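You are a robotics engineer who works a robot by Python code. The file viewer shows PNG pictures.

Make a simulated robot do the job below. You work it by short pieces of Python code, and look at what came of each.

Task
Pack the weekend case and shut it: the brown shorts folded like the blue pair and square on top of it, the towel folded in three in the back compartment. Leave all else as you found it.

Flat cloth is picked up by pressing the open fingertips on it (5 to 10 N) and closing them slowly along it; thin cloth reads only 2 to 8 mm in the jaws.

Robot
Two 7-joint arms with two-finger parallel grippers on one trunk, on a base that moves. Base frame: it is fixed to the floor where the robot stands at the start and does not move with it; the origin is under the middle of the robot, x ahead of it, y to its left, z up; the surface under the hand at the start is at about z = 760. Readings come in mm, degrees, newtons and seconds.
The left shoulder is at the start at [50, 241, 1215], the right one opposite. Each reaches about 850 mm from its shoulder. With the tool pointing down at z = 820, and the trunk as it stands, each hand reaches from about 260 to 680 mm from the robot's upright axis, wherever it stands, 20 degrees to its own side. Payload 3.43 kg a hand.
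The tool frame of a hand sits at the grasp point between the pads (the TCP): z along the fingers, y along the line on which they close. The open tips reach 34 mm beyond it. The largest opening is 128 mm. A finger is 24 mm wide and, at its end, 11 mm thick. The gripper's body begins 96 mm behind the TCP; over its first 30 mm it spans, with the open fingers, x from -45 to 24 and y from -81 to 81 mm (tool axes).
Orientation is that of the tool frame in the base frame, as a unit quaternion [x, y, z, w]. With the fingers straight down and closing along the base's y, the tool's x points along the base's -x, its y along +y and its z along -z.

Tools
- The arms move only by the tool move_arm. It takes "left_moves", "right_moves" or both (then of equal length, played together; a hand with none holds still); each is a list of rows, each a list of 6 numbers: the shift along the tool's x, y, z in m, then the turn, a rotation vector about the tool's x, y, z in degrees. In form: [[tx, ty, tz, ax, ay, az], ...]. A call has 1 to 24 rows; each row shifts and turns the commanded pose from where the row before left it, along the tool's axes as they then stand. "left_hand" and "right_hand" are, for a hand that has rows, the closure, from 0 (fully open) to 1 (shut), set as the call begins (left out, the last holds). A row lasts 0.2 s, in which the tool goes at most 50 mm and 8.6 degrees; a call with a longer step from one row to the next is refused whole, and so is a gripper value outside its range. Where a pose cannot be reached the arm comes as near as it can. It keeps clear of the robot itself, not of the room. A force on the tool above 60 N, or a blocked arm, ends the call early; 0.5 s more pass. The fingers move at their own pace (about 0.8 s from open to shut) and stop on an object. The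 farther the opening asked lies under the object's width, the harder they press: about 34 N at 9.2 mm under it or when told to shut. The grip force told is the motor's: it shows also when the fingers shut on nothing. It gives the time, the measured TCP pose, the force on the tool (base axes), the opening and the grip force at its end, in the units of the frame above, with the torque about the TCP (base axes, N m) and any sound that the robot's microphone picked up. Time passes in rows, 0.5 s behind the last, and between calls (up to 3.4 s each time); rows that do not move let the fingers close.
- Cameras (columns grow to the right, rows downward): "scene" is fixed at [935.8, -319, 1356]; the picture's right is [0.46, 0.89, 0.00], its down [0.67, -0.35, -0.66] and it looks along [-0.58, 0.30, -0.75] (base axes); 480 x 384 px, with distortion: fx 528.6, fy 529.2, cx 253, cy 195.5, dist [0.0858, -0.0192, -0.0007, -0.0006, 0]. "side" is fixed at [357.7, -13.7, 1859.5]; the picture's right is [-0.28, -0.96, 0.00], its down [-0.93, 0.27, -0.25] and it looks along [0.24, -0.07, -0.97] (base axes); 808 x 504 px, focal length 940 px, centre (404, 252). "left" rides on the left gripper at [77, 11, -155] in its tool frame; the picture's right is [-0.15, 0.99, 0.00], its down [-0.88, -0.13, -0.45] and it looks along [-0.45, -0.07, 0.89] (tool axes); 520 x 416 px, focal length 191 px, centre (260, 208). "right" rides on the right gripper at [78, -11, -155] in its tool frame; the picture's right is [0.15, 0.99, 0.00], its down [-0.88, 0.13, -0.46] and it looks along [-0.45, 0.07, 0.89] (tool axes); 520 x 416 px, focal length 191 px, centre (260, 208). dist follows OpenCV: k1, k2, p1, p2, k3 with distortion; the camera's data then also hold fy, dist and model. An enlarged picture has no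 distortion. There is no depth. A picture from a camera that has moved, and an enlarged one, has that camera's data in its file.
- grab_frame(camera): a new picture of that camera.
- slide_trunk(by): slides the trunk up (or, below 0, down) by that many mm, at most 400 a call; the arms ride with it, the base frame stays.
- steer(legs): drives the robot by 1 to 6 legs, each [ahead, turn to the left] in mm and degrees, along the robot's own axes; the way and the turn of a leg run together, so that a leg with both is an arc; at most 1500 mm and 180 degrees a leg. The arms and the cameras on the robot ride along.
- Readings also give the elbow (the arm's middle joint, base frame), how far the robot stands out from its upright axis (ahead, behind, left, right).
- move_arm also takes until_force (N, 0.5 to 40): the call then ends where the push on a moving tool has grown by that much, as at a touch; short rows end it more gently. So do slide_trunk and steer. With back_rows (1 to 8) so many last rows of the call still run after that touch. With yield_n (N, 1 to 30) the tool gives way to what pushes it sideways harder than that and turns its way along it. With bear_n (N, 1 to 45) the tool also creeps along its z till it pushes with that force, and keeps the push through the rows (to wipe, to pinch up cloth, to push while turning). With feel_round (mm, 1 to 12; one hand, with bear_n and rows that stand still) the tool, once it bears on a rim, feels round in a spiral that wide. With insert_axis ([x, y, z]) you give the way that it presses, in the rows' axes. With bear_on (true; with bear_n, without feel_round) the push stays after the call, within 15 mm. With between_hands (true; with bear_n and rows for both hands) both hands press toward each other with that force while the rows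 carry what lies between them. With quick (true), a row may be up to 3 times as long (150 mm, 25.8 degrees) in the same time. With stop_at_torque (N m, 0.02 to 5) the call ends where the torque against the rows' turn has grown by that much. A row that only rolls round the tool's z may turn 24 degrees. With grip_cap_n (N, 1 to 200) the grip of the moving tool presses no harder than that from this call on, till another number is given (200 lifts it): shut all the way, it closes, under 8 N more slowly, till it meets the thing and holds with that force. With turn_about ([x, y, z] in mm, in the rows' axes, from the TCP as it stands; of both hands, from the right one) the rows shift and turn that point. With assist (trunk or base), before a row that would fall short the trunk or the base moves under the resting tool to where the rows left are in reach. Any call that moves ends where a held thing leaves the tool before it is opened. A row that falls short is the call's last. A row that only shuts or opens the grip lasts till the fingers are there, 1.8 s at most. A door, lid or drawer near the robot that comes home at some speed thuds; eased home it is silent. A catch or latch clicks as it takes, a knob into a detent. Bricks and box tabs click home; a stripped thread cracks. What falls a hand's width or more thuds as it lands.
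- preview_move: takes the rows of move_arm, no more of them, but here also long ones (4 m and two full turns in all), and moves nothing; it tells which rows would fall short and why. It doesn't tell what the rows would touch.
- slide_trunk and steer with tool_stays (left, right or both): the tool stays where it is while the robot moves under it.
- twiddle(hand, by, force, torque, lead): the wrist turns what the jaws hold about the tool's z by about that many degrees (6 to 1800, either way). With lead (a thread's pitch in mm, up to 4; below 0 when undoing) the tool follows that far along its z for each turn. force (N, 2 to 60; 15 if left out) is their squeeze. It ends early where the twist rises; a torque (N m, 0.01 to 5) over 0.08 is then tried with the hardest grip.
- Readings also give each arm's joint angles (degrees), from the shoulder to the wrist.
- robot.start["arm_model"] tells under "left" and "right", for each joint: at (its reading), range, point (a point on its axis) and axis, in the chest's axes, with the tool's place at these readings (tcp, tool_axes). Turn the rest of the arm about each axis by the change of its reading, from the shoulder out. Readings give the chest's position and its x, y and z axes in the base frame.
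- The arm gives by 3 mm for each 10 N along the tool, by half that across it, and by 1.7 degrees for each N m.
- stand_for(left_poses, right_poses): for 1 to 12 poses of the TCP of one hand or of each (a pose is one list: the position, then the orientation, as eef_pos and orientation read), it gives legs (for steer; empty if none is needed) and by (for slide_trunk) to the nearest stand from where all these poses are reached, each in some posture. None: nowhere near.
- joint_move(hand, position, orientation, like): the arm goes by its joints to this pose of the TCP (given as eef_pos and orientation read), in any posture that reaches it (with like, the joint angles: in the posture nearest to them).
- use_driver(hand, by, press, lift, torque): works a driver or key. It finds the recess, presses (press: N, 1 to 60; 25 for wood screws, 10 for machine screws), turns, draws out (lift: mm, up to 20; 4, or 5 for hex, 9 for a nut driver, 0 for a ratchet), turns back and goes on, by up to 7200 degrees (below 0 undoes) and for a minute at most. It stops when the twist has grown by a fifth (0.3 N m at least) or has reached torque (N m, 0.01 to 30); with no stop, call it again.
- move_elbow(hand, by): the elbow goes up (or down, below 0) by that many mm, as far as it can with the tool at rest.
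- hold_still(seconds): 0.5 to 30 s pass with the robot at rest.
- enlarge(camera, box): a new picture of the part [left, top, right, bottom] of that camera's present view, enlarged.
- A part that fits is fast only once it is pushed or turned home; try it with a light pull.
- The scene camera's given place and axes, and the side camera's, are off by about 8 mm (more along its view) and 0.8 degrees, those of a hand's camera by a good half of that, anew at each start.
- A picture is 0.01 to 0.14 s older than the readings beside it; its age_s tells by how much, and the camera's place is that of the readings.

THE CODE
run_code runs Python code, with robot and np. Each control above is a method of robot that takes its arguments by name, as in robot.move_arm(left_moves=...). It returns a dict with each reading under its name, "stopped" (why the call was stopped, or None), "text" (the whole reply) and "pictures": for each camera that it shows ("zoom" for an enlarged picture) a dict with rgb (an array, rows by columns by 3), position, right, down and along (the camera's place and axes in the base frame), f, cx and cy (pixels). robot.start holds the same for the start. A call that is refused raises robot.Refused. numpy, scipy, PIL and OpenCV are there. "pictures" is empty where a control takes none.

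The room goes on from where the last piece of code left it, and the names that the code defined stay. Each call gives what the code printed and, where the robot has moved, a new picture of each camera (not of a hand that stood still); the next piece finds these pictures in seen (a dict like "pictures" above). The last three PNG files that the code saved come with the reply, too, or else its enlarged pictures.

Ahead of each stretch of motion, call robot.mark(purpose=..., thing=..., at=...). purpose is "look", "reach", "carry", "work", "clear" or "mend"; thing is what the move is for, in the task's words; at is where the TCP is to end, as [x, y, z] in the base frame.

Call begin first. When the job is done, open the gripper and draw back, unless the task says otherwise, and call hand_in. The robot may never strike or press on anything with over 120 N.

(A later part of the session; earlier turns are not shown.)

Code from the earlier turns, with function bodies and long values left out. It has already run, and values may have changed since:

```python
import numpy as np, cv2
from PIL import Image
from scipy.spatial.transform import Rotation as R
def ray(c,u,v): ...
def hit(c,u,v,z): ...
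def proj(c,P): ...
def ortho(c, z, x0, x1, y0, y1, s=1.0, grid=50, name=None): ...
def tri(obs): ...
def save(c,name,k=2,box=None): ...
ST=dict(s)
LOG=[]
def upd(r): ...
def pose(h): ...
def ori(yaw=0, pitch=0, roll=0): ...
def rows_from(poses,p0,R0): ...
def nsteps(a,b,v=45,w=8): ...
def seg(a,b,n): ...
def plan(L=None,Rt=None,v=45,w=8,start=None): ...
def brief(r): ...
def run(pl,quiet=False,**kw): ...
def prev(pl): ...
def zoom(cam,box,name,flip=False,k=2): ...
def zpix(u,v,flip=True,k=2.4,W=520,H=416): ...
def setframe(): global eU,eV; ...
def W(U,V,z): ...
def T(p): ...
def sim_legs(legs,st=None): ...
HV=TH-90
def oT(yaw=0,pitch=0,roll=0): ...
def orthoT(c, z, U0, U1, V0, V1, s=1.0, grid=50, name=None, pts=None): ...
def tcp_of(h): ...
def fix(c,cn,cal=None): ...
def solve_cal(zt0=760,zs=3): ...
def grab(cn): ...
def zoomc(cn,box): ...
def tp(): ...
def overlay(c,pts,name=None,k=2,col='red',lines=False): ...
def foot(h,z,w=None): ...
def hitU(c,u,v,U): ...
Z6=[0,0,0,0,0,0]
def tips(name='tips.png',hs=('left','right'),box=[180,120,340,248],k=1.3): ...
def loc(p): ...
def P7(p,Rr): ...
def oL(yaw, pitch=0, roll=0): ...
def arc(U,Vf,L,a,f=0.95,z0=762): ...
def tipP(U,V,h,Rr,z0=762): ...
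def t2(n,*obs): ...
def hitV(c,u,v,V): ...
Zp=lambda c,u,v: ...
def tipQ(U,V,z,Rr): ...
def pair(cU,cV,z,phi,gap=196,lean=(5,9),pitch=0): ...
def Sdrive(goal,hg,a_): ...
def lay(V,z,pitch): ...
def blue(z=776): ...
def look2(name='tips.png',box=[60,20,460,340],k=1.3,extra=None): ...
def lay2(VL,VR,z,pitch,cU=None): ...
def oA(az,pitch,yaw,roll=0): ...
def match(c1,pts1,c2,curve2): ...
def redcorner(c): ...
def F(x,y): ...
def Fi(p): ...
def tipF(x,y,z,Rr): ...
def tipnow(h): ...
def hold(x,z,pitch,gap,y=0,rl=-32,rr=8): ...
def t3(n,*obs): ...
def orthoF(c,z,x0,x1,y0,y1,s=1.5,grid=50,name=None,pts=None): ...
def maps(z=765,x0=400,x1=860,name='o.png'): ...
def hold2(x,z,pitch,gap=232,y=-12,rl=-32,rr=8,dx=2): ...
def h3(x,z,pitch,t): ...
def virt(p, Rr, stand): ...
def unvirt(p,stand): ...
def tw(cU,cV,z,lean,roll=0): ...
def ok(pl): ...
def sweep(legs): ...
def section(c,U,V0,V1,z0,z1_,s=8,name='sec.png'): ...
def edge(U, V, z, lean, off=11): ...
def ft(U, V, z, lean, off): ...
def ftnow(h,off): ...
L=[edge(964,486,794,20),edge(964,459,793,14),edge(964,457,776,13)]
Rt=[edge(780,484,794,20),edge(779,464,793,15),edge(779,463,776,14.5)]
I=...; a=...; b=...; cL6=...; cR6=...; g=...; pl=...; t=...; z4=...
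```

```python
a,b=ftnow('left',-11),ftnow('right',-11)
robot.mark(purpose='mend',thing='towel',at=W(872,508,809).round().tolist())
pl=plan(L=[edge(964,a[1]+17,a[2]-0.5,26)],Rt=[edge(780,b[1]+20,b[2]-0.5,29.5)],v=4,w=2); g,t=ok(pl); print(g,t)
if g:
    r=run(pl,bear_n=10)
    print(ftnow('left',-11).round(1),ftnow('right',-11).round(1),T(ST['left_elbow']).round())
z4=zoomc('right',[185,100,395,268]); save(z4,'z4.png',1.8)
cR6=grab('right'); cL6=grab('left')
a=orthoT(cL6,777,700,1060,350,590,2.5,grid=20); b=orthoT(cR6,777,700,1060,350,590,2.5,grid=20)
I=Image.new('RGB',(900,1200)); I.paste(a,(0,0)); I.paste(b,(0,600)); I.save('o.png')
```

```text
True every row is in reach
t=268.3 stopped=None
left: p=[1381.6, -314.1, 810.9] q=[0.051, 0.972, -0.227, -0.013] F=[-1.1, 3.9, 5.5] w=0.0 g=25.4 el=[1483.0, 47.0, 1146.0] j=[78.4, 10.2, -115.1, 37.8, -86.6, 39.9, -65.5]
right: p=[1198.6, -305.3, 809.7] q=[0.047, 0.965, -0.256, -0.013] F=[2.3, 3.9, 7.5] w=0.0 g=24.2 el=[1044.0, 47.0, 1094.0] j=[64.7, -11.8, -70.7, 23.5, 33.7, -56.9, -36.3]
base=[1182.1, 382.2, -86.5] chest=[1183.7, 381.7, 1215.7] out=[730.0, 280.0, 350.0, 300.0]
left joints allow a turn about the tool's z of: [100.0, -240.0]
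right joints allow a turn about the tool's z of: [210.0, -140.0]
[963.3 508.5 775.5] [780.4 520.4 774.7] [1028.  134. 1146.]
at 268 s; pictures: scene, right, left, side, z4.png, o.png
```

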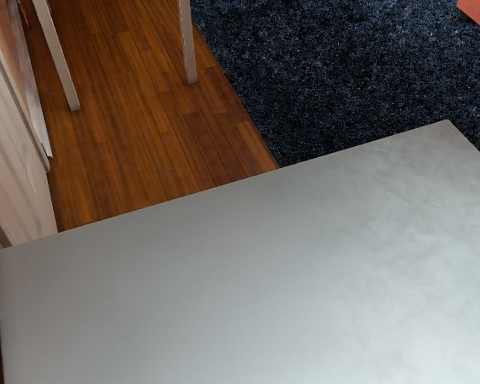

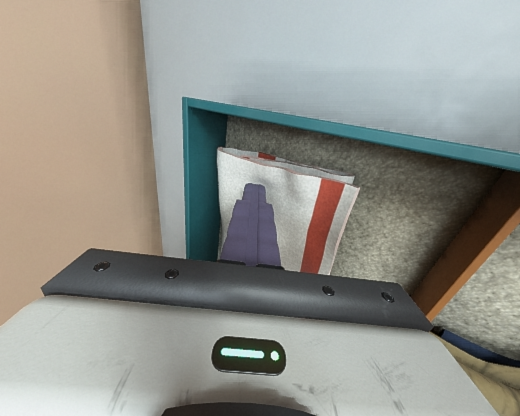

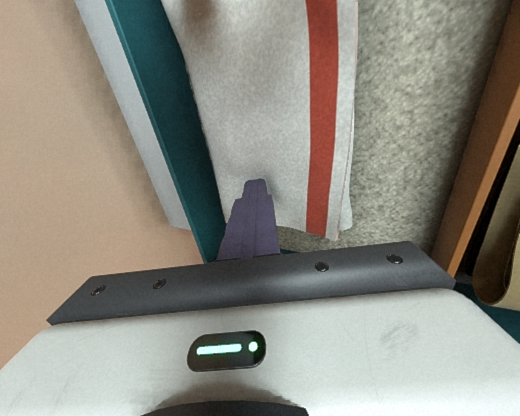

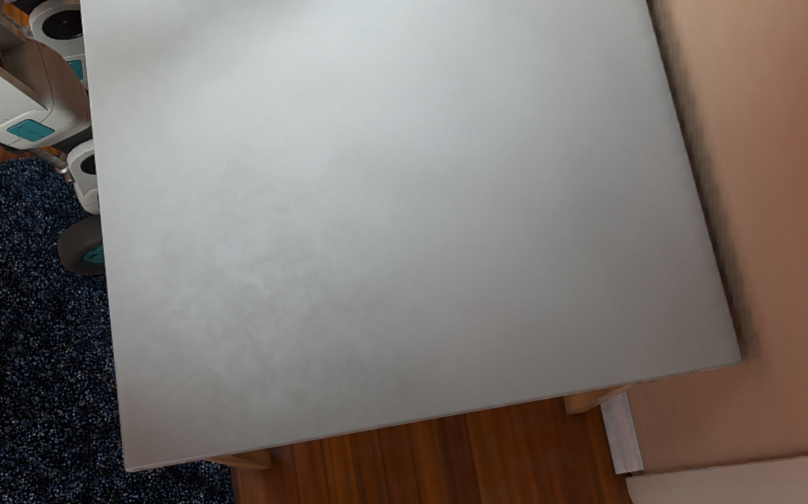

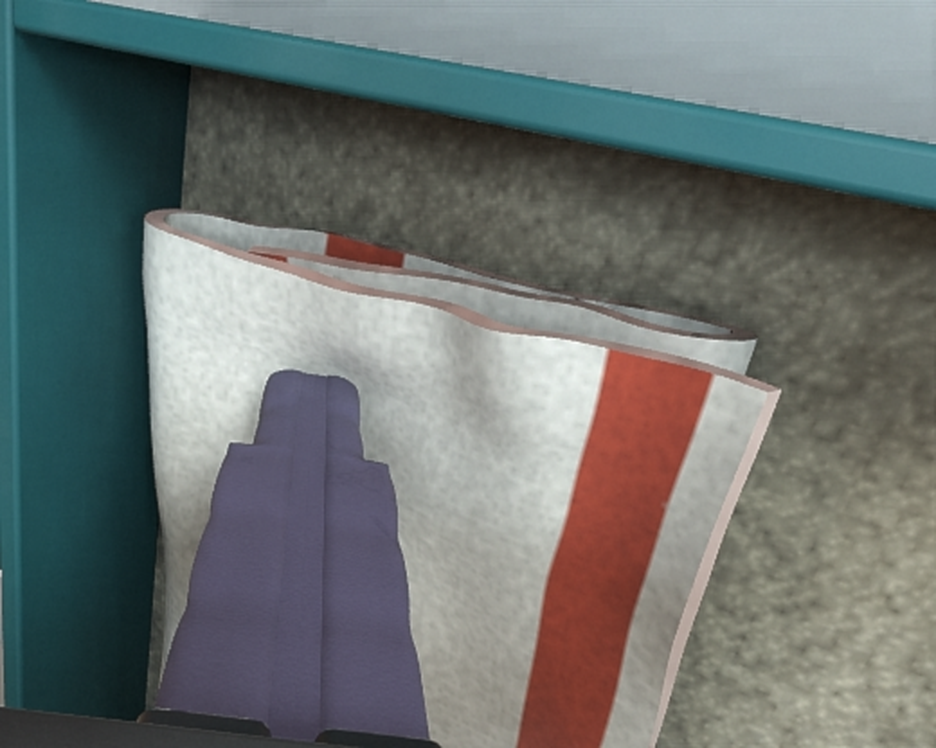

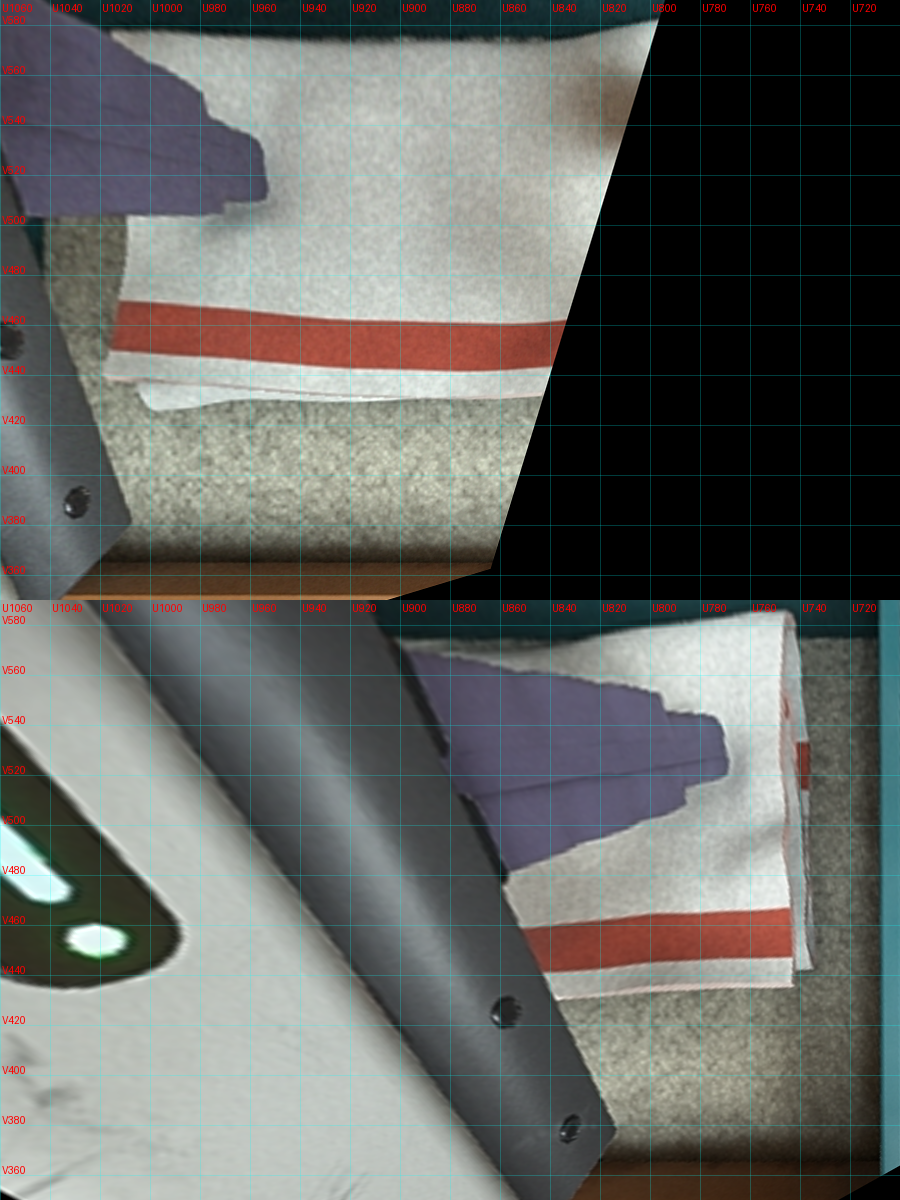

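```python
AM=robot.start['arm_model']
def fk(h,q,chest=None):
    m=AM[h]; P=[np.array(p,float) for p in m['point']]+[np.array(m['tcp'],float)]; A=[np.array(a,float)/np.linalg.norm(a) for a in m['axis']]
    Rt=R.from_matrix(np.array(m['tool_axes']).T)
    for i in range(7):
        Q=R.from_rotvec(A[i]*(q[i]-m['at'][i]),degrees=True)
        for j in range(i+1,8): P[j]=P[i]+Q.apply(P[j]-P[i])
        for j in range(i+1,7): A[j]=Q.apply(A[j])
        Rt=Q*Rt
    cp,ca=chest or (np.array(ST['chest position']),np.array(ST['chest axes']))
    return np.array([cp+p@ca for p in P]), R.from_matrix(ca.T)*Rt
P,Rr=fk('left',ST['left_joint angles']); print([T(p).round().tolist() for p in P],T(ST['left_elbow']).round(),T(ST['left_eef_pos']).round(),(Rr*pose('left')[1].inv()).magnitude())
def swiv(P):
    a=P[5]-P[1]; d=np.linalg.norm(a); a=a/d; e=P[3]-P[1]; e=e-a*(e@a)
    up=np.array([0,0,1.]); up=up-a*(up@a); up/=np.linalg.norm(up); lf=np.cross(up,a)
    return d,np.linalg.norm(e),np.degrees(np.arctan2(e@up,e@lf))
last=None
for r in LOG:
    if 'left_joint angles' in r and 'chest axes' in r:
        q=np.array(r['left_joint angles'])
        if last is not None and np.abs(q-last).max()<22: continue
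        last=q; ch=(np.zeros(3),np.eye(3)); P,Rr=fk('left',q,ch)
        print(r['t'],'wrist',P[5].round(),'tool',Rr.apply([0,0,1]).round(2),'d,rad,swivel',np.round(swiv(P)),q.round())
```

```text
[[879.0, -148.0, 1216.0], [942.0, -158.0, 1216.0], [973.0, -72.0, 1198.0], [1027.0, 132.0, 1146.0], [1019.0, 223.0, 1109.0], [964.0, 398.0, 1022.0], [963.0, 423.0, 973.0], [963.0, 503.0, 810.0]] [1028.  134. 1146.] [963. 503. 811.] 0.0015124783337732471
2.9 wrist [411. 126. 180.] tool [ 0.81  0.14 -0.58] d,rad,swivel [419. 222.  -6.] [ 104.   32.  -74.  101. -128.   96. -110.]
20.0 wrist [553. 215. 139.] tool [ 0.14 -0.   -0.99] d,rad,swivel [523. 158. -14.] [  96.   30.  -73.   70.  -97.  104. -142.]
22.9 wrist [ 588.  211. -145.] tool [-0.  0. -1.] d,rad,swivel [558. 125. -12.] [  69.   24.  -78.   56. -108.   82.  -59.]
30.5 wrist [ 505.  224. -141.] tool [-0.01  0.01 -1.  ] d,rad,swivel [476. 192.  -9.] [  65.   39.  -79.   85. -108.   84.  -46.]
34.0 wrist [628. 231. -35.] tool [ 0. -0. -1.] d,rad,swivel [579.  98. -14.] [  81.   20.  -76.   45. -104.   92.  -68.]
40.7 wrist [413. 148. -39.] tool [-0.  0. -1.] d,rad,swivel [377. 240. -13.] [  72.   39.  -76.  111. -102.   98.  -30.]
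45.3 wrist [ 593.  122. -165.] tool [-0. -0. -1.] d,rad,swivel [580.  96. -13.] [  70.   10.  -81.   44. -108.   79.  -66.]
53.8 wrist [ 428. -112. -136.] tool [ 0.09 -0.01 -1.  ] d,rad,swivel [535. 148. -29.] [  62.  -10.  -78.   66. -127.   90.   64.]
64.2 wrist [ 384. -107.   87.] tool [ 0.08 -0.   -1.  ] d,rad,swivel [490. 183.  -4.] [ 95.  -6. -80.  81. -91. 100.  79.]
71.8 wrist [540. 161. 150.] tool [-0.02 -0.03 -1.  ] d,rad,swivel [519. 161.  -2.] [104.  26. -84.  71. -80. 104. -63.]
91.5 wrist [628. 217.  60.] tool [ 0.48 -0.21 -0.85] d,rad,swivel [582.  93.  -7.] [ 93.  19. -82.  43. -94.  67. -87.]
99.2 wrist [ 388.  304. -167.] tool [ 0.46 -0.21 -0.86] d,rad,swivel [382. 238.   8.] [  69.   63.  -97.  110. -128.   44.  -50.]
107.9 wrist [ 194.  111. -176.] tool [ 0.68  0.18 -0.71] d,rad,swivel [262. 276.   0.] [  72.   29. -121.  137. -164.  108.   41.]
110.3 wrist [ 287.   24. -255.] tool [ 0.55  0.56 -0.62] d,rad,swivel [410. 226.  17.] [  77.    6. -128.  103. -136.  104.   68.]
115.1 wrist [342.  11. 183.] tool [ 0.71  0.   -0.7 ] d,rad,swivel [414. 225.  21.] [ 123.   16.  -91.  102. -102.   88.   -3.]
122.7 wrist [386. -39. 220.] tool [ 0.68  0.22 -0.7 ] d,rad,swivel [490. 183.  24.] [ 125.    5.  -93.   81. -101.   98.   35.]
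125.8 wrist [444. -75. 227.] tool [ 0.59  0.38 -0.71] d,rad,swivel [553. 130.  23.] [ 122.   -6.  -94.   58. -104.  104.   74.]
146.8 wrist [411. 247. 142.] tool [ 0.7  -0.53 -0.48] d,rad,swivel [388. 236.   6.] [ 120.   54. -100.  109.  -93.   40.  -42.]
160.3 wrist [334. 259. -84.] tool [ 0.22 -0.53 -0.82] d,rad,swivel [297. 267.  12.] [  97.   64. -116.  130. -100.   38.  -29.]
163.7 wrist [ 586.  247. -219.] tool [-0.35 -0.52 -0.78] d,rad,swivel [579.  98.  14.] [  73.   22. -105.   45.  -47.   76.  -74.]
167.2 wrist [ 569.   98. -115.] tool [ 0.03  0.   -1.  ] d,rad,swivel [551. 133.  30.] [  93.   10. -122.   59.  -71.   64.  -46.]
179.0 wrist [ 241.  104. -187.] tool [ 0.5  -0.01 -0.86] d,rad,swivel [301. 266.  23.] [  89.   19. -133.  129. -149.   75.   39.]
182.9 wrist [397.  87. -95.] tool [-0.  0. -1.] d,rad,swivel [391. 235.  24.] [ 101.   23. -120.  108.  -88.   62.  -10.]
195.4 wrist [618. 166. -58.] tool [ 0.17 -0.02 -0.99] d,rad,swivel [576. 102.  20.] [  92.   14. -111.   46.  -78.   68.  -67.]
196.8 wrist [619. 166. -57.] tool [ 0.17 -0.02 -0.99] d,rad,swivel [576. 102.  54.] [ 103.    6. -144.   46.  -43.   56.  -75.]
210.5 wrist [ 612.  173. -116.] tool [ 0.26 -0.04 -0.96] d,rad,swivel [578. 100.  32.] [  91.   12. -124.   46.  -70.   52.  -68.]
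253.8 wrist [627. 167. -72.] tool [-0.01  0.   -1.  ] d,rad,swivel [586.  86.  21.] [  90.   11. -112.   40.  -73.   77.  -72.]
256.2 wrist [ 609.  170. -177.] tool [ 0.31 -0.05 -0.95] d,rad,swivel [591.  78.  22.] [  80.   10. -114.   37.  -82.   49.  -69.]
at 268 s; pictures: none, as the robot has not moved
```

```python
E3U=np.array([eU[0],eU[1],0]); E3V=np.array([eV[0],eV[1],0]); E3Z=np.array([0,0,1.])
HU,HZ=1060.,823.
def rn(th): t=np.radians(th); return -np.cos(t)*E3U+np.sin(t)*E3Z, np.sin(t)*E3U+np.cos(t)*E3Z
def lidpt(th,r,n,V): rr,nn=rn(th); return W(HU,V,HZ)+rr*r+nn*n
def lidR(th,be):
    rr,nn=rn(th); b=np.radians(be); z=np.cos(b)*E3V-np.sin(b)*rr; x=np.cos(b)*rr+np.sin(b)*E3V
    return R.from_matrix(np.array([x,np.cross(z,x),z]).T)
def lidco(p,th): rr,nn=rn(th); d=p-W(HU,0,HZ); return np.array([d@rr,d@nn,d@E3V])
def dlid(p,th):
    c=lidco(p,th); lo=np.array([0,0,40]); hi=np.array([360,44,587]); return np.linalg.norm(np.maximum(0,np.maximum(lo-c,c-hi)))
SH=fk('left',ST['left_joint angles'])[0][1]
def elbow(Wr,psi,SH_=None):
    S=SH if SH_ is None else SH_; a=Wr-S; d=np.linalg.norm(a); a=a/d; l1,l2=310.,301.; d=min(d,610)
    x=(d*d+l1*l1-l2*l2)/(2*d); h=np.sqrt(max(l1*l1-x*x,0)); up=E3Z-a*a[2]; up/=np.linalg.norm(up); lf=np.cross(up,a)
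    return S+a*x+h*(np.cos(np.radians(psi))*lf+np.sin(np.radians(psi))*up)
def clear(p,Rr,th,psis=(-10,10,30)):
    Wr=p-Rr.apply([0,0,236]); o=[]
    for ps in psis:
        e=elbow(Wr,ps); o.append(min(dlid(a+(b-a)*s,th) for a,b in((SH,e),(e,Wr)) for s in np.linspace(0,1,9))-50)
    hp=[[x,y,z] for x in(-45,24) for y in(-81,0,81) for z in(-96,-160)]+[[100,10,-150]]
    return np.round(o),round(min(dlid(p+Rr.apply(q),th) for q in hp)),round(min(dlid(p+Rr.apply([0,y,34]),th) for y in(-40,0,40))),T(Wr).round(),T(elbow(Wr,20)).round()
def fromW(U,V,z,Rr): return (W(U,V,z)+Rr.apply([0,0,236]),Rr)
from scipy.spatial.transform import Slerp
R0=oL(90,22); R1=lidR(100,25); S_=Slerp([0,1],R.concatenate([R0,R1])); print('turn',(R1*R0.inv()).magnitude()*57.3)
wp=[tipQ(963,505,850,R0),fromW(900,400,1230,S_(0.1)),fromW(850,290,1350,S_(0.35)),fromW(900,130,1400,S_(0.65)),fromW(1060,0,1370,S_(0.92))]
pre=(lidpt(100,374,15,315)-R1.apply([0,0,34+90]),R1); wp.append(pre)
cur=pose('left')
for q in wp:
    for p,Rr in seg(cur,q,2): print(T(p).round(),clear(p,Rr,100))
    cur=q
arcp=[(lidpt(th,374,15,315)-lidR(th,25).apply([0,0,34]),lidR(th,25)) for th in (100,80,60,40,20,0)]
for th,(p,Rr) in zip((100,80,60,40,20,0),arcp): print(th,T(p).round(),clear(p,Rr,th))
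Rh=oL(90,8); rw=[tipQ(779,516,850,oL(90,25)),tipQ(690,450,960,oL(90,15)),tipQ(520,370,990,Rh),tipQ(380,300,990,Rh)]; rw+=[rw[-1]]*(len(wp)+len(arcp)-len(rw))
print(ok(plan(L=wp+arcp,Rt=rw,v=150,w=25)))
```

```text
turn 104.3972778549134
[963. 498. 846.] (array([15., 21., 37.]), 64, 97, array([ 964.,  401., 1062.]), array([1042.,  131., 1169.]))
[963. 492. 882.] (array([10., 16., 35.]), 72, 98, array([ 963.,  404., 1100.]), array([1051.,  131., 1192.]))
[924. 496. 949.] (array([16., 26., 60.]), 123, 151, array([ 932.,  402., 1165.]), array([1049.,  132., 1231.]))
[ 885.  500. 1017.] (array([36., 56., 94.]), 164, 200, array([ 900.,  400., 1230.]), array([1035.,  133., 1265.]))
[ 846.  462. 1089.] (array([ 22.,  67., 111.]), 193, 245, array([ 877.,  346., 1292.]), array([1064.,  111., 1310.]))
[ 807.  424. 1161.] (array([ 38.,  87., 131.]), 229, 290, array([ 850.,  290., 1350.]), array([1074.,   89., 1347.]))
[ 829.  366. 1206.] (array([ 31.,  88., 143.]), 208, 270, array([ 879.,  210., 1376.]), array([1126.,   38., 1370.]))
[ 851.  307. 1252.] (array([ 42., 108., 163.]), 200, 251, array([ 900.,  130., 1400.]), array([1161.,  -19., 1385.]))
[ 942.  257. 1257.] (array([ 94., 149., 185.]), 126, 161, array([ 983.,   63., 1385.]), array([1204., -140., 1380.]))
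[1032.  208. 1261.] (array([140., 156., 156.]), 82, 85, array([1060.,   -0., 1370.]), array([1181., -275., 1375.]))
[1091.  205. 1251.] (array([131., 133., 133.]), 73, 54, array([1113.,   -6., 1354.]), array([1170., -301., 1371.]))
[1149.  203. 1240.] (array([124., 124., 124.]), 66, 52, array([1166.,  -11., 1339.]), array([1168., -311., 1364.]))
100 [1142.  284. 1203.] (array([68., 78., 78.]), 28, 14, array([1160.,   70., 1301.]), array([1216., -222., 1346.]))
80 [1007.  284. 1208.] (array([50., 73., 78.]), 28, 14, array([ 990.,   70., 1306.]), array([1217., -121., 1354.]))
60 [ 879.  284. 1167.] (array([25., 55., 74.]), 28, 14, array([ 829.,   70., 1253.]), array([1120.,   69., 1330.]))
40 [ 772.  284. 1084.] (array([ 6., 39., 63.]), 28, 14, array([ 696.,   70., 1148.]), array([ 962.,  147., 1265.]))
20 [700. 284. 970.] (array([-1., 24., 49.]), 28, 14, array([ 606.,   70., 1004.]), array([ 850.,  134., 1168.]))
0 [672. 284. 838.] (array([ 1., 13., 26.]), 28, 14, array([572.,  70., 838.]), array([ 785.,   51., 1050.]))
(False, "left hand would fall short: row 15, 16 (row 15: the arm would meet the robot's body; short by 77.0 mm and 12.0 degrees; no clear posture reaches the last pose from here; with assist the robot looks for a place from which the rows are in reach)")
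at 268 s; pictures: scene, side
```

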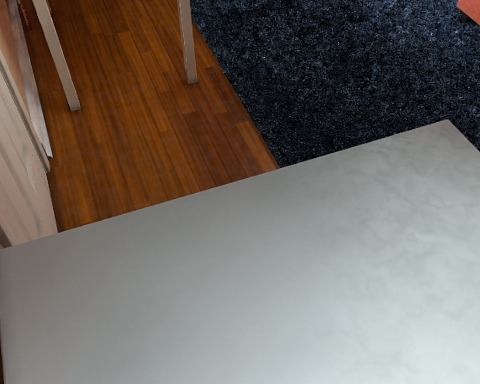

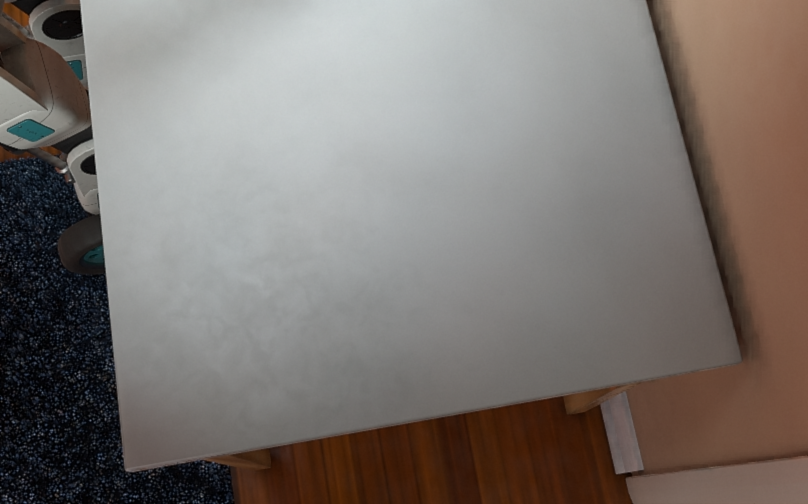

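```python
def lidR2(th,be,ga):
    # as lidR, then tipped by ga about the tool's x so that the fingers point to the lid's inner side (ga>0)
    Rr=lidR(th,be); rr,nn=rn(th); a=Rr*R.from_rotvec([ga,0,0],degrees=True); b=Rr*R.from_rotvec([-ga,0,0],degrees=True)
    return a if (a.apply([0,0,1])@nn)*np.sign(ga)<0 or ga==0 else b
def arcpose(th,be,ga,rr=374,n=15,V=315):
    Rr=lidR2(th,be,ga); return (lidpt(th,rr,n,V)-Rr.apply([0,0,34]),Rr)
for be,ga in ((25,15),(25,25),(25,35),(15,30),(15,40),(35,30)):
    ths=(100,80,60,40,20,0); arcp=[arcpose(th,25+(be-25)*min(1,(100-th)/80),ga*min(1,(100-th)/80)) for th in ths]
    g,t=ok(plan(L=wp+arcp,Rt=rw,v=150,w=25)); print(be,ga,g,t[:150])
    for th,(p,Rr) in list(zip(ths,arcp))[3:]: print('   ',th,clear(p,Rr,th))
```

```text
25 15 False left hand would fall short: row 16 (row 16: the arm would meet the robot's body; short by 90.0 mm and 14.0 degrees; no clear posture reaches the last 
    40 (array([41., 64., 77.]), 27, 14, array([ 731.,   75., 1187.]), array([1008.,  135., 1290.]))
    20 (array([44., 63., 76.]), 27, 14, array([ 634.,   79., 1068.]), array([ 890.,  147., 1211.]))
    0 (array([42., 55., 68.]), 27, 14, array([576.,  79., 908.]), array([ 807.,   95., 1100.]))
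25 25 False left hand would fall short: row 16 (row 16: the arm would meet the robot's body; short by 45.0 mm and 7.0 degrees; no clear posture reaches the last p
    40 (array([63., 80., 85.]), 28, 12, array([ 756.,   83., 1211.]), array([1040.,  122., 1304.]))
    20 (array([74., 89., 95.]), 35, 10, array([ 656.,   93., 1108.]), array([ 922.,  150., 1236.]))
    0 (array([71., 84., 92.]), 35, 10, array([583.,  93., 952.]), array([ 824.,  115., 1130.]))
25 35 False left hand would fall short: row 16 (row 16: the arm would meet the robot's body; short by 10.0 mm and 1.0 degrees; the last pose is in reach with the 
    40 (array([87., 97., 97.]), 36, 9, array([ 782.,   96., 1232.]), array([1071.,  106., 1315.]))
    20 (array([105., 116., 116.]), 38, 6, array([ 679.,  115., 1143.]), array([ 955.,  149., 1257.]))
    0 (array([100., 111., 116.]), 38, 6, array([593., 115., 993.]), array([ 845.,  130., 1156.]))
15 30 True every row is in reach
    40 (array([60., 66., 66.]), 19, 12, array([ 792.,   77., 1202.]), array([1075.,  109., 1301.]))
    20 (array([76., 80., 80.]), 10, 10, array([ 703.,   89., 1113.]), array([ 968.,  149., 1243.]))
    0 (array([73., 80., 80.]), 10, 10, array([625.,  89., 973.]), array([ 866.,  134., 1149.]))
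15 40 True every row is in reach
    40 (array([85., 85., 85.]), 17, 10, array([ 816.,   92., 1224.]), array([1104.,   88., 1313.]))
    20 (array([110., 110., 110.]), 10, 8, array([ 723.,  115., 1146.]), array([ 999.,  143., 1263.]))
    0 (array([106., 110., 110.]), 10, 8, array([ 632.,  115., 1012.]), array([ 885.,  143., 1172.]))
35 30 False left hand would fall short: row 16 (row 16: the arm would meet the robot's body; short by 68.0 mm and 10.0 degrees; no clear posture reaches the last 
    40 (array([ 88., 109., 116.]), 46, 10, array([ 747.,  105., 1240.]), array([1038.,  119., 1316.]))
    20 (array([101., 122., 132.]), 55, 6, array([ 634.,  123., 1138.]), array([ 912.,  148., 1249.]))
    0 (array([ 98., 113., 125.]), 55, 6, array([552., 123., 973.]), array([ 804.,  108., 1136.]))
at 268 s; pictures: scene, side
```

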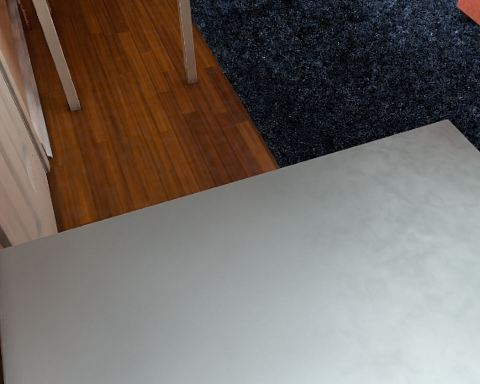

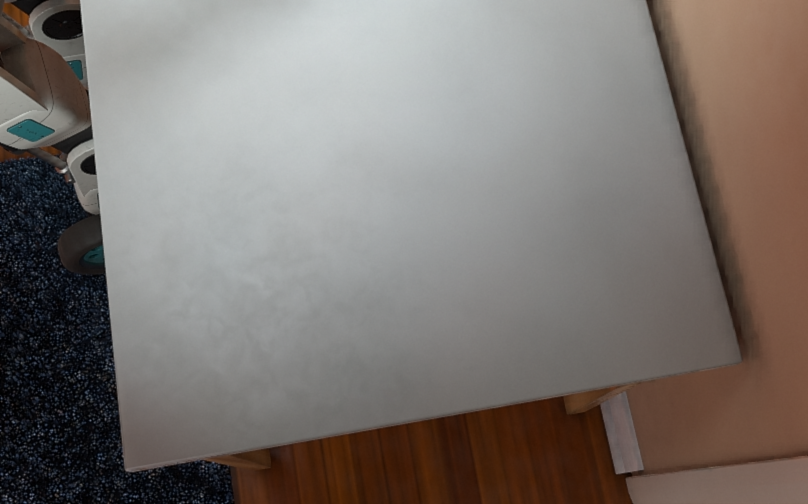

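```python
def standafter(legs): s=sim_legs(legs)[-1]; return (*T(s[:2])[:2],s[2]-HV)
lift=[tipQ(963,505,880,oL(90,19)),tipQ(779,505,880,oL(90,19))]
def testarc(st,be,ga,dz=0):
    ths=(100,80,60,40,20,0); arcp=[arcpose(th,25+(be-25)*min(1,(100-th)/80),ga*min(1,(100-th)/80)) for th in ths]
    w=[fromW(900,170,1300,S_(0.35)),fromW(1040,10,1370,S_(0.85)),pre]+arcp
    w=[lift[0]]+[virt(p+[0,0,dz],Rr,st) for p,Rr in w]
    rw=[lift[1]]+[virt(*x,st) for x in [tipQ(520,250,1000+dz,Rh),tipQ(330,200,1000+dz,Rh)]]; rw+=[rw[-1]]*(len(w)-len(rw))
    return ok(plan(L=w,Rt=rw,v=150,w=25))
for legs in ([[-100,0]],[[-150,0]],[[-150,-8]],[[-180,-15]]):
    st=standafter(legs)
    for dz in (0,100):
        print(np.round(st),'trunk',-dz,[(be,ga,testarc(st,be,ga,dz)[0]) for be,ga in ((25,0),(25,12),(25,22),(25,32))])
```

```text
[ 678. -268.    9.] trunk 0 [(25, 0, False), (25, 12, False), (25, 22, False), (25, 32, False)]
[ 678. -268.    9.] trunk -100 [(25, 0, False), (25, 12, False), (25, 22, False), (25, 32, True)]
[ 670. -317.    9.] trunk 0 [(25, 0, False), (25, 12, False), (25, 22, False), (25, 32, False)]
[ 670. -317.    9.] trunk -100 [(25, 0, False), (25, 12, False), (25, 22, False), (25, 32, True)]
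[ 681. -318.    1.] trunk 0 [(25, 0, False), (25, 12, False), (25, 22, False), (25, 32, True)]
[ 681. -318.    1.] trunk -100 [(25, 0, False), (25, 12, True), (25, 22, True), (25, 32, True)]
[ 689. -349.   -6.] trunk 0 [(25, 0, False), (25, 12, False), (25, 22, True), (25, 32, True)]
[ 689. -349.   -6.] trunk -100 [(25, 0, True), (25, 12, True), (25, 22, True), (25, 32, True)]
at 268 s; pictures: scene, side
```

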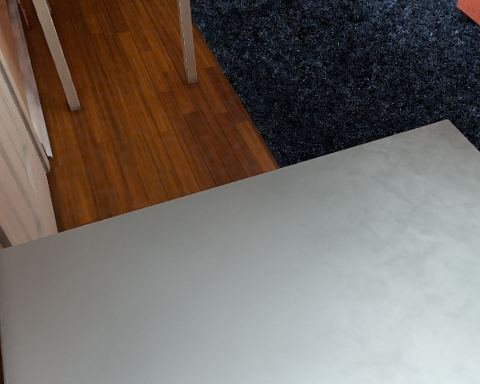

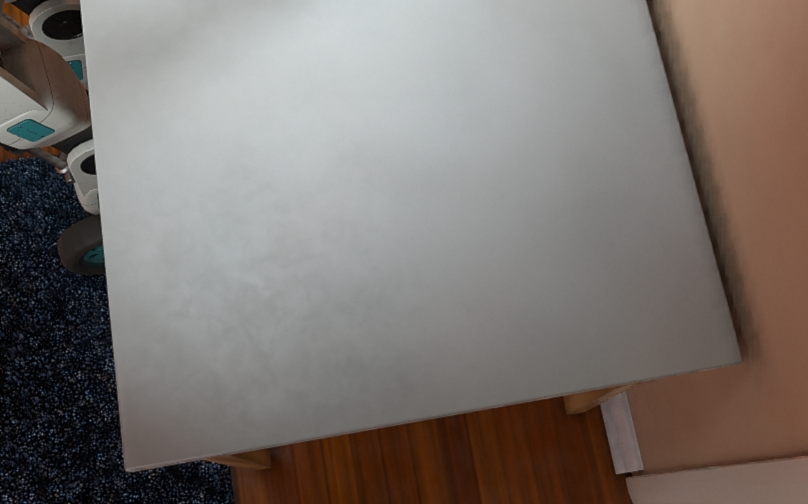

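```python
for legs in ([[-160,-22]],[[-170,-28]],[[-190,-34]]):
    st=standafter(legs)
    print(np.round(st),[(be,ga,testarc(st,be,ga,0)[0]) for be,ga in ((25,0),(25,8),(25,15),(32,15),(32,22),(40,20))])
```

```text
[ 699. -328.  -13.] [(25, 0, False), (25, 8, True), (25, 15, True), (32, 15, True), (32, 22, True), (40, 20, False)]
[ 708. -337.  -19.] [(25, 0, True), (25, 8, True), (25, 15, True), (32, 15, True), (32, 22, True), (40, 20, True)]
[ 720. -355.  -25.] [(25, 0, False), (25, 8, False), (25, 15, False), (32, 15, False), (32, 22, False), (40, 20, False)]
at 268 s; pictures: scene, side
```

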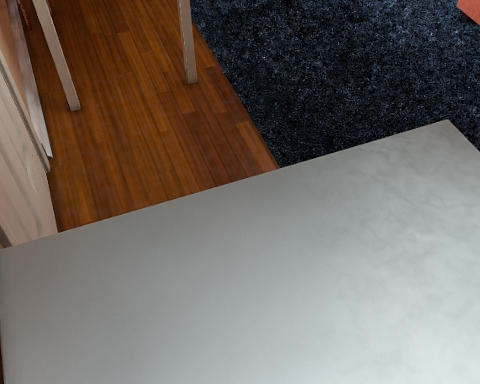

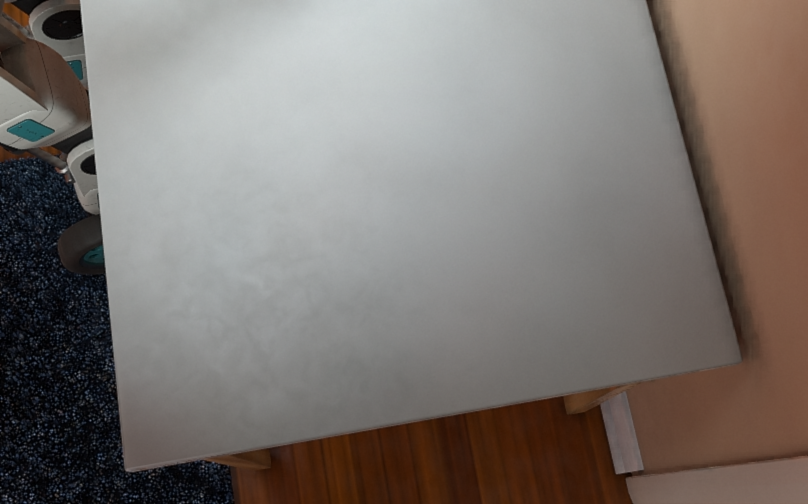

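```python
robot.mark(purpose='clear',thing='towel',at=W(872,470,960).round().tolist())
L=[edge(963,508,815,24),tipQ(960,478,930,oL(90,10))]; Rt=[edge(780,519,815,27),tipQ(775,478,930,oL(90,10))]
pl=plan(L=L,Rt=Rt,v=[20,30],w=5); g,t=ok(pl); print(g,t,[clear(p,Rr,100)[0] for p,Rr in L])
if g:
    r=run(pl); print(T(ST['left_elbow']).round())
cR7=grab('right'); cL7=grab('left')
a=orthoT(cL7,779,690,1070,30,600,1.7,grid=50); b=orthoT(cR7,779,690,1070,30,600,1.7,grid=50)
I=Image.new('RGB',(a.width*2,a.height)); I.paste(a,(0,0)); I.paste(b,(a.width,0)); I.save('o.png')
z4=zoomc('right',[200,110,340,222]); save(z4,'z4.png',1.8)
```

```text
True every row is in reach [array([25., 30., 44.]), array([44., 52., 73.])]
t=270.5 stopped=None
left: p=[1382.1, -283.8, 961.7] q=[0.049, 0.995, -0.089, -0.004] F=[-2.1, 0.4, -0.6] w=0.0 g=25.0 el=[1485.0, 40.0, 1231.0] j=[94.1, 10.6, -109.0, 38.9, -76.3, 72.1, -72.0]
right: p=[1195.2, -265.4, 960.3] q=[0.051, 0.995, -0.088, -0.004] F=[0.1, -1.3, -0.1] w=0.0 g=24.3 el=[1025.0, 19.0, 1166.0] j=[78.5, -8.2, -57.9, 32.6, 48.3, -90.1, -45.8]
base=[1182.1, 382.2, -86.5] chest=[1183.9, 379.9, 1215.6] out=[720.0, 280.0, 350.0, 300.0]
left joints allow a turn about the tool's z of: [100.0, -250.0]
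right joints allow a turn about the tool's z of: [220.0, -130.0]
[1030.  141. 1231.]
at 270 s; pictures: scene, right, left, side, o.png, z4.png
```

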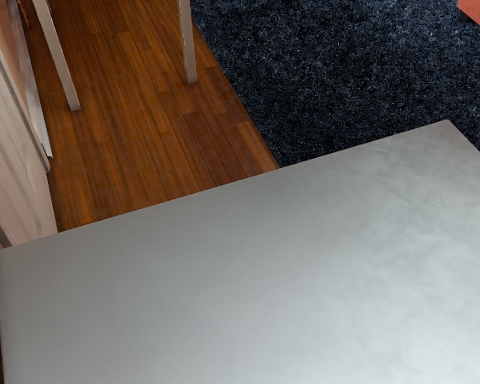

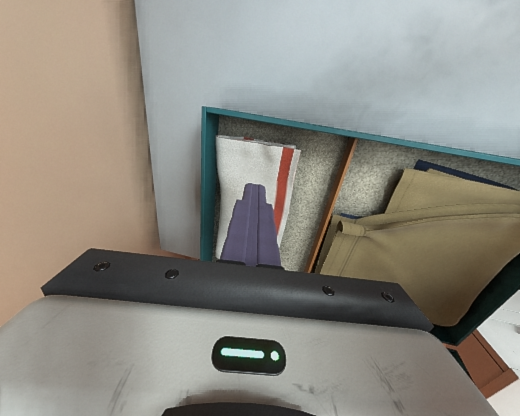

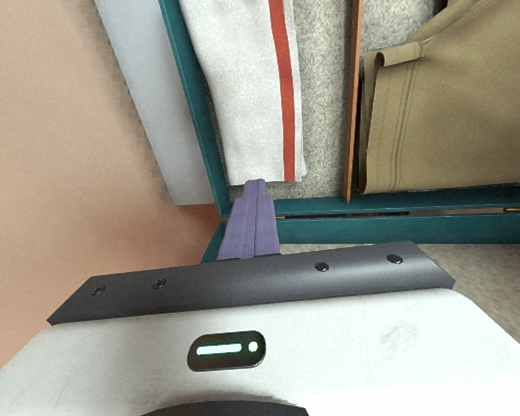

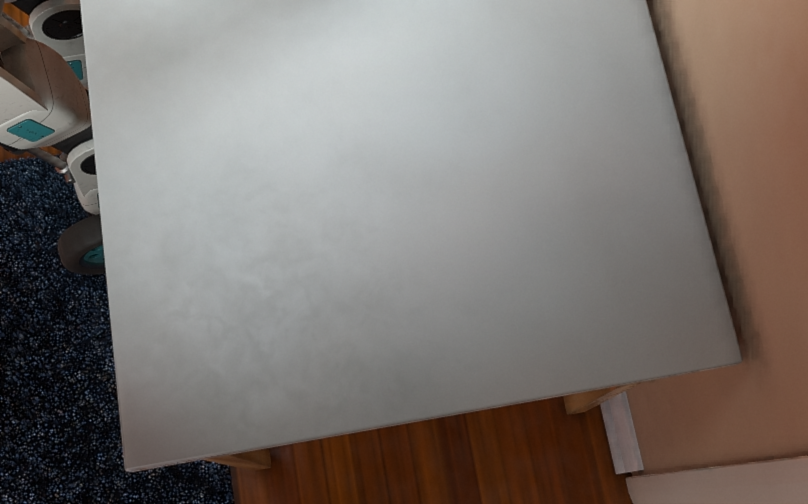

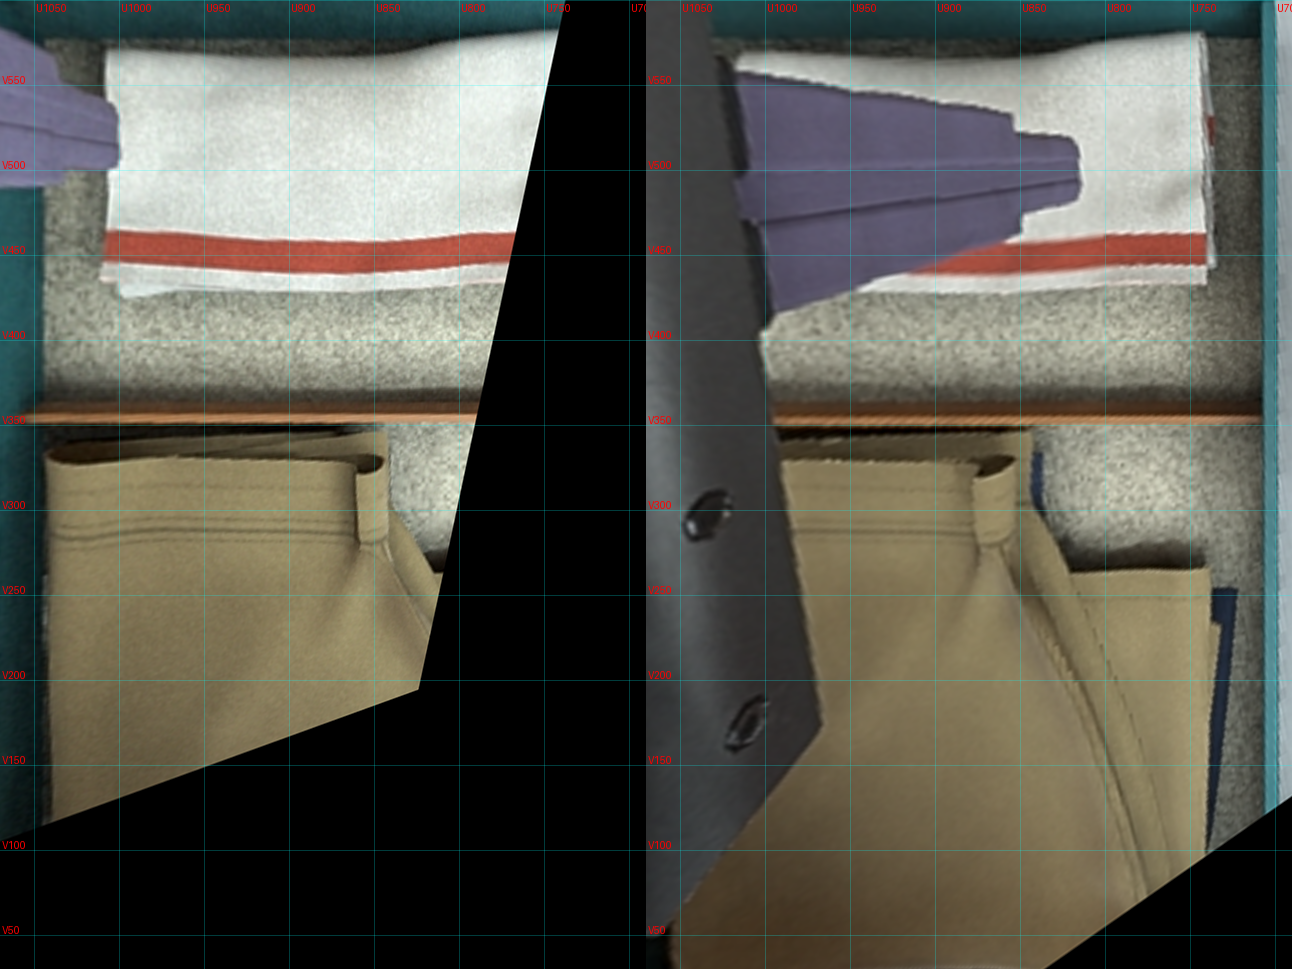

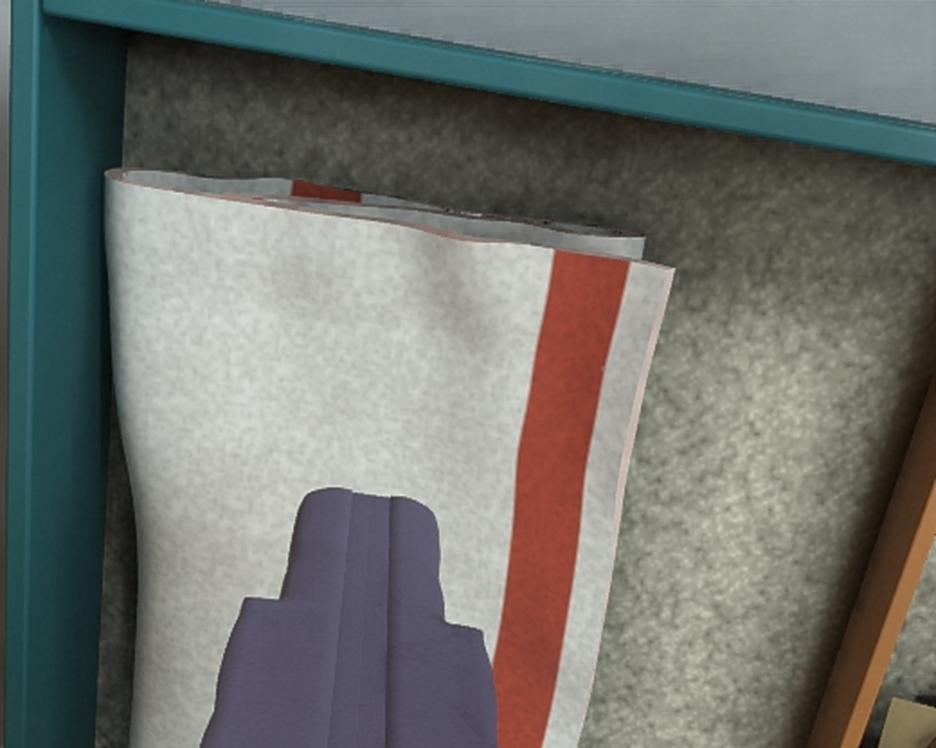

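```python
legs=[[-170,-28]]; sweep(legs)
robot.mark(purpose='reach',thing='lid of the weekend case',at=lidpt(100,380,15,285).round().tolist())
r=upd(robot.steer(legs=legs)); brief(r); tp(); print(T(ST['left_elbow']).round())
cR8=grab('right'); cL8=grab('left')
```

```text
[ 690. -212.    2.] Ltip [876. 465. 928.] Rtip [689. 442. 927.] Lel [ 986.  137. 1231.]
[ 691. -254.   -5.] Ltip [793. 440. 928.] Rtip [610. 395. 927.] Lel [ 942.  128. 1231.]
[ 697. -296.  -12.] Ltip [713. 405. 928.] Rtip [538. 338. 927.] Lel [ 900.  114. 1231.]
[ 708. -337.  -19.] Ltip [639. 361. 928.] Rtip [473. 273. 927.] Lel [ 859.   94. 1231.]
t=272.7 stopped=None
left: p=[1082.5, -136.9, 960.8] q=[0.285, 0.955, -0.085, -0.025] F=[-0.7, 0.9, 0.3] w=0.0 g=25.5 el=[1322.0, 103.0, 1230.0] j=[93.9, 10.4, -108.9, 38.4, -76.3, 72.1, -72.2]
right: p=[925.7, -34.6, 960.6] q=[0.287, 0.954, -0.085, -0.025] F=[0.8, -1.1, 1.6] w=0.0 g=24.0 el=[908.0, 297.0, 1167.0] j=[78.7, -8.5, -57.9, 32.0, 48.2, -89.9, -46.0]
base=[1214.3, 546.8, -114.0] chest=[1214.0, 543.7, 1215.7] out=[720.0, 280.0, 350.0, 300.0]
left UVz [647.9 357.3 960.8] F [-0.7, 0.9, 0.3] w 0.0
right UVz [481.6 271.3 960.6] F [0.8, -1.1, 1.6] w 0.0
base UV [ 710. -336.] rel heading -18.2
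[ 862.   94. 1230.]
at 273 s; pictures: scene, right, left, side
```

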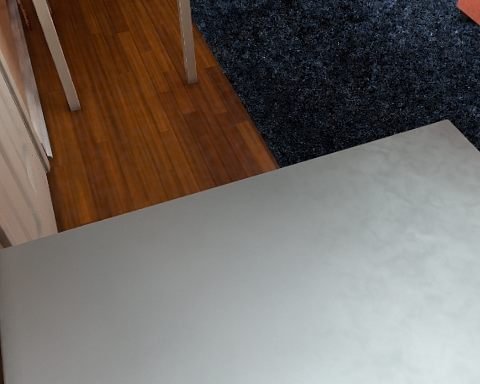

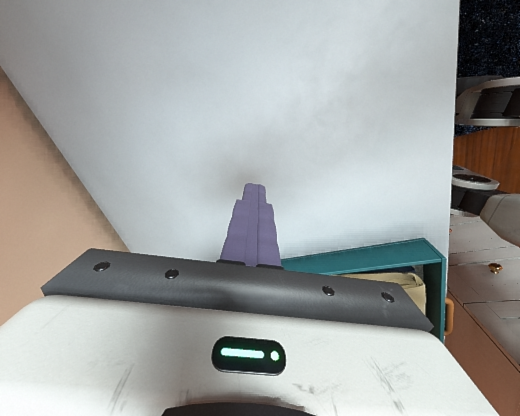

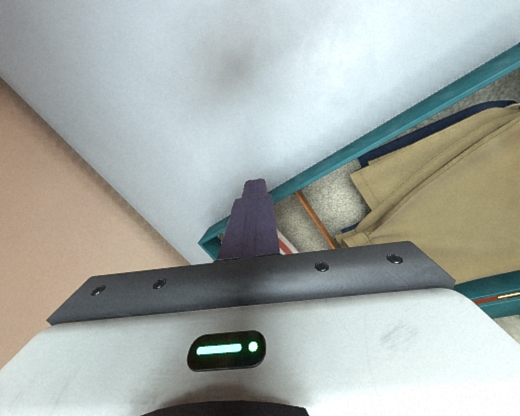

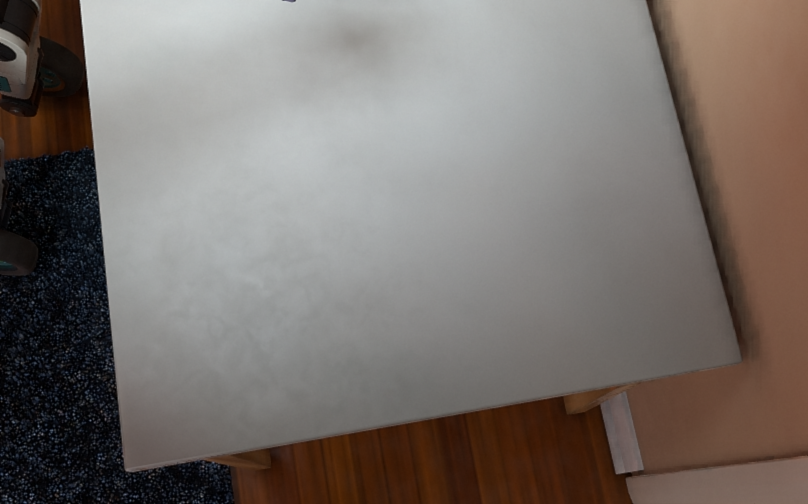

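```python
SH=fk('left',ST['left_joint angles'])[0][1]; print(T(SH).round())
def aim(az,pitch):
    # tool pointing az deg from +V toward +U, pitch deg down, camera on top
    a,p=np.radians([az,pitch]); hz=np.cos(a)*E3V+np.sin(a)*E3U; z=np.cos(p)*hz-np.sin(p)*E3Z; x=np.sin(p)*hz+np.cos(p)*E3Z
    return R.from_matrix(np.array([x,np.cross(z,x),z]).T)
print((aim(0,25)*lidR(90,25).inv()).magnitude())
Ra=aim(22,35); S2=Slerp([0,1],R.concatenate([pose('left')[1],Ra]))
w1=fromW(760,190,1300,S2(0.5)); w2=fromW(900,40,1380,Ra); w3=fromW(1060,-20,1370,aim(8,28))
cur=pose('left')
for q in (w1,w2,w3,pre):
    for p,Rr in seg(cur,q,2): print(T(p).round(),clear(p,Rr,100))
    cur=q
Rr_=aim(50,38); S3=Slerp([0,1],R.concatenate([pose('right')[1],Rr_]))
r1=fromW(330,120,1190,S3(0.5)); r2=fromW(200,-20,1130,Rr_)
print(T(r1[0]).round(),T(r2[0]).round(),(Rr_*pose('right')[1].inv()).magnitude()*57.3,(Ra*pose('left')[1].inv()).magnitude()*57.3)
arcp=[arcpose(th,25,10*min(1,(100-th)/80)) for th in (100,80,60,40,20,0)]
Lw=[w1,w2,w3,pre]+arcp
print(ok(plan(L=Lw,Rt=[r1]+[r2]*(len(Lw)-1),v=150,w=25)))
```

```text
[ 923. -210. 1216.]
1.3597399555105185e-16
[ 689.  346. 1039.] (array([ 93., 114., 157.]), 351, 402, array([ 731.,  255., 1252.]), array([ 977.,   85., 1293.]))
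[ 729.  335. 1116.] (array([ 53.,  97., 155.]), 295, 354, array([ 760.,  190., 1300.]), array([1029.,   58., 1330.]))
[ 851.  277. 1180.] (array([ 10.,  95., 169.]), 194, 227, array([ 838.,   99., 1335.]), array([1116.,  -14., 1359.]))
[ 972.  219. 1245.] (array([ 66., 146., 205.]), 142, 113, array([ 900.,   40., 1380.]), array([1164., -104., 1379.]))
[1031.  203. 1252.] (array([125., 170., 193.]), 95, 73, array([ 979.,    8., 1375.]), array([1188., -209., 1377.]))
[1089.  186. 1259.] (array([152., 161., 161.]), 91, 67, array([1060.,  -20., 1370.]), array([1174., -299., 1376.]))
[1119.  194. 1250.] (array([137., 137., 137.]), 76, 57, array([1113.,  -17., 1355.]), array([1172., -311., 1370.]))
[1149.  203. 1240.] (array([124., 124., 124.]), 66, 52, array([1166.,  -11., 1339.]), array([1178., -311., 1361.]))
[ 348.  274. 1012.] [342. 100. 985.] 164.54142153200462 139.69765718866392
(False, 'right hand would fall short: row 7, 8, 9, 10, 11, 12, 13, 14, 15, 16 (row 7: joint 7 at its end (1 is at the shoulder); short by 39.0 mm and 19.0 degrees; another posture of the arm reaches the last pose; with assist the robot looks for a place from which the rows are in reach)')
at 273 s; pictures: scene, side
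```

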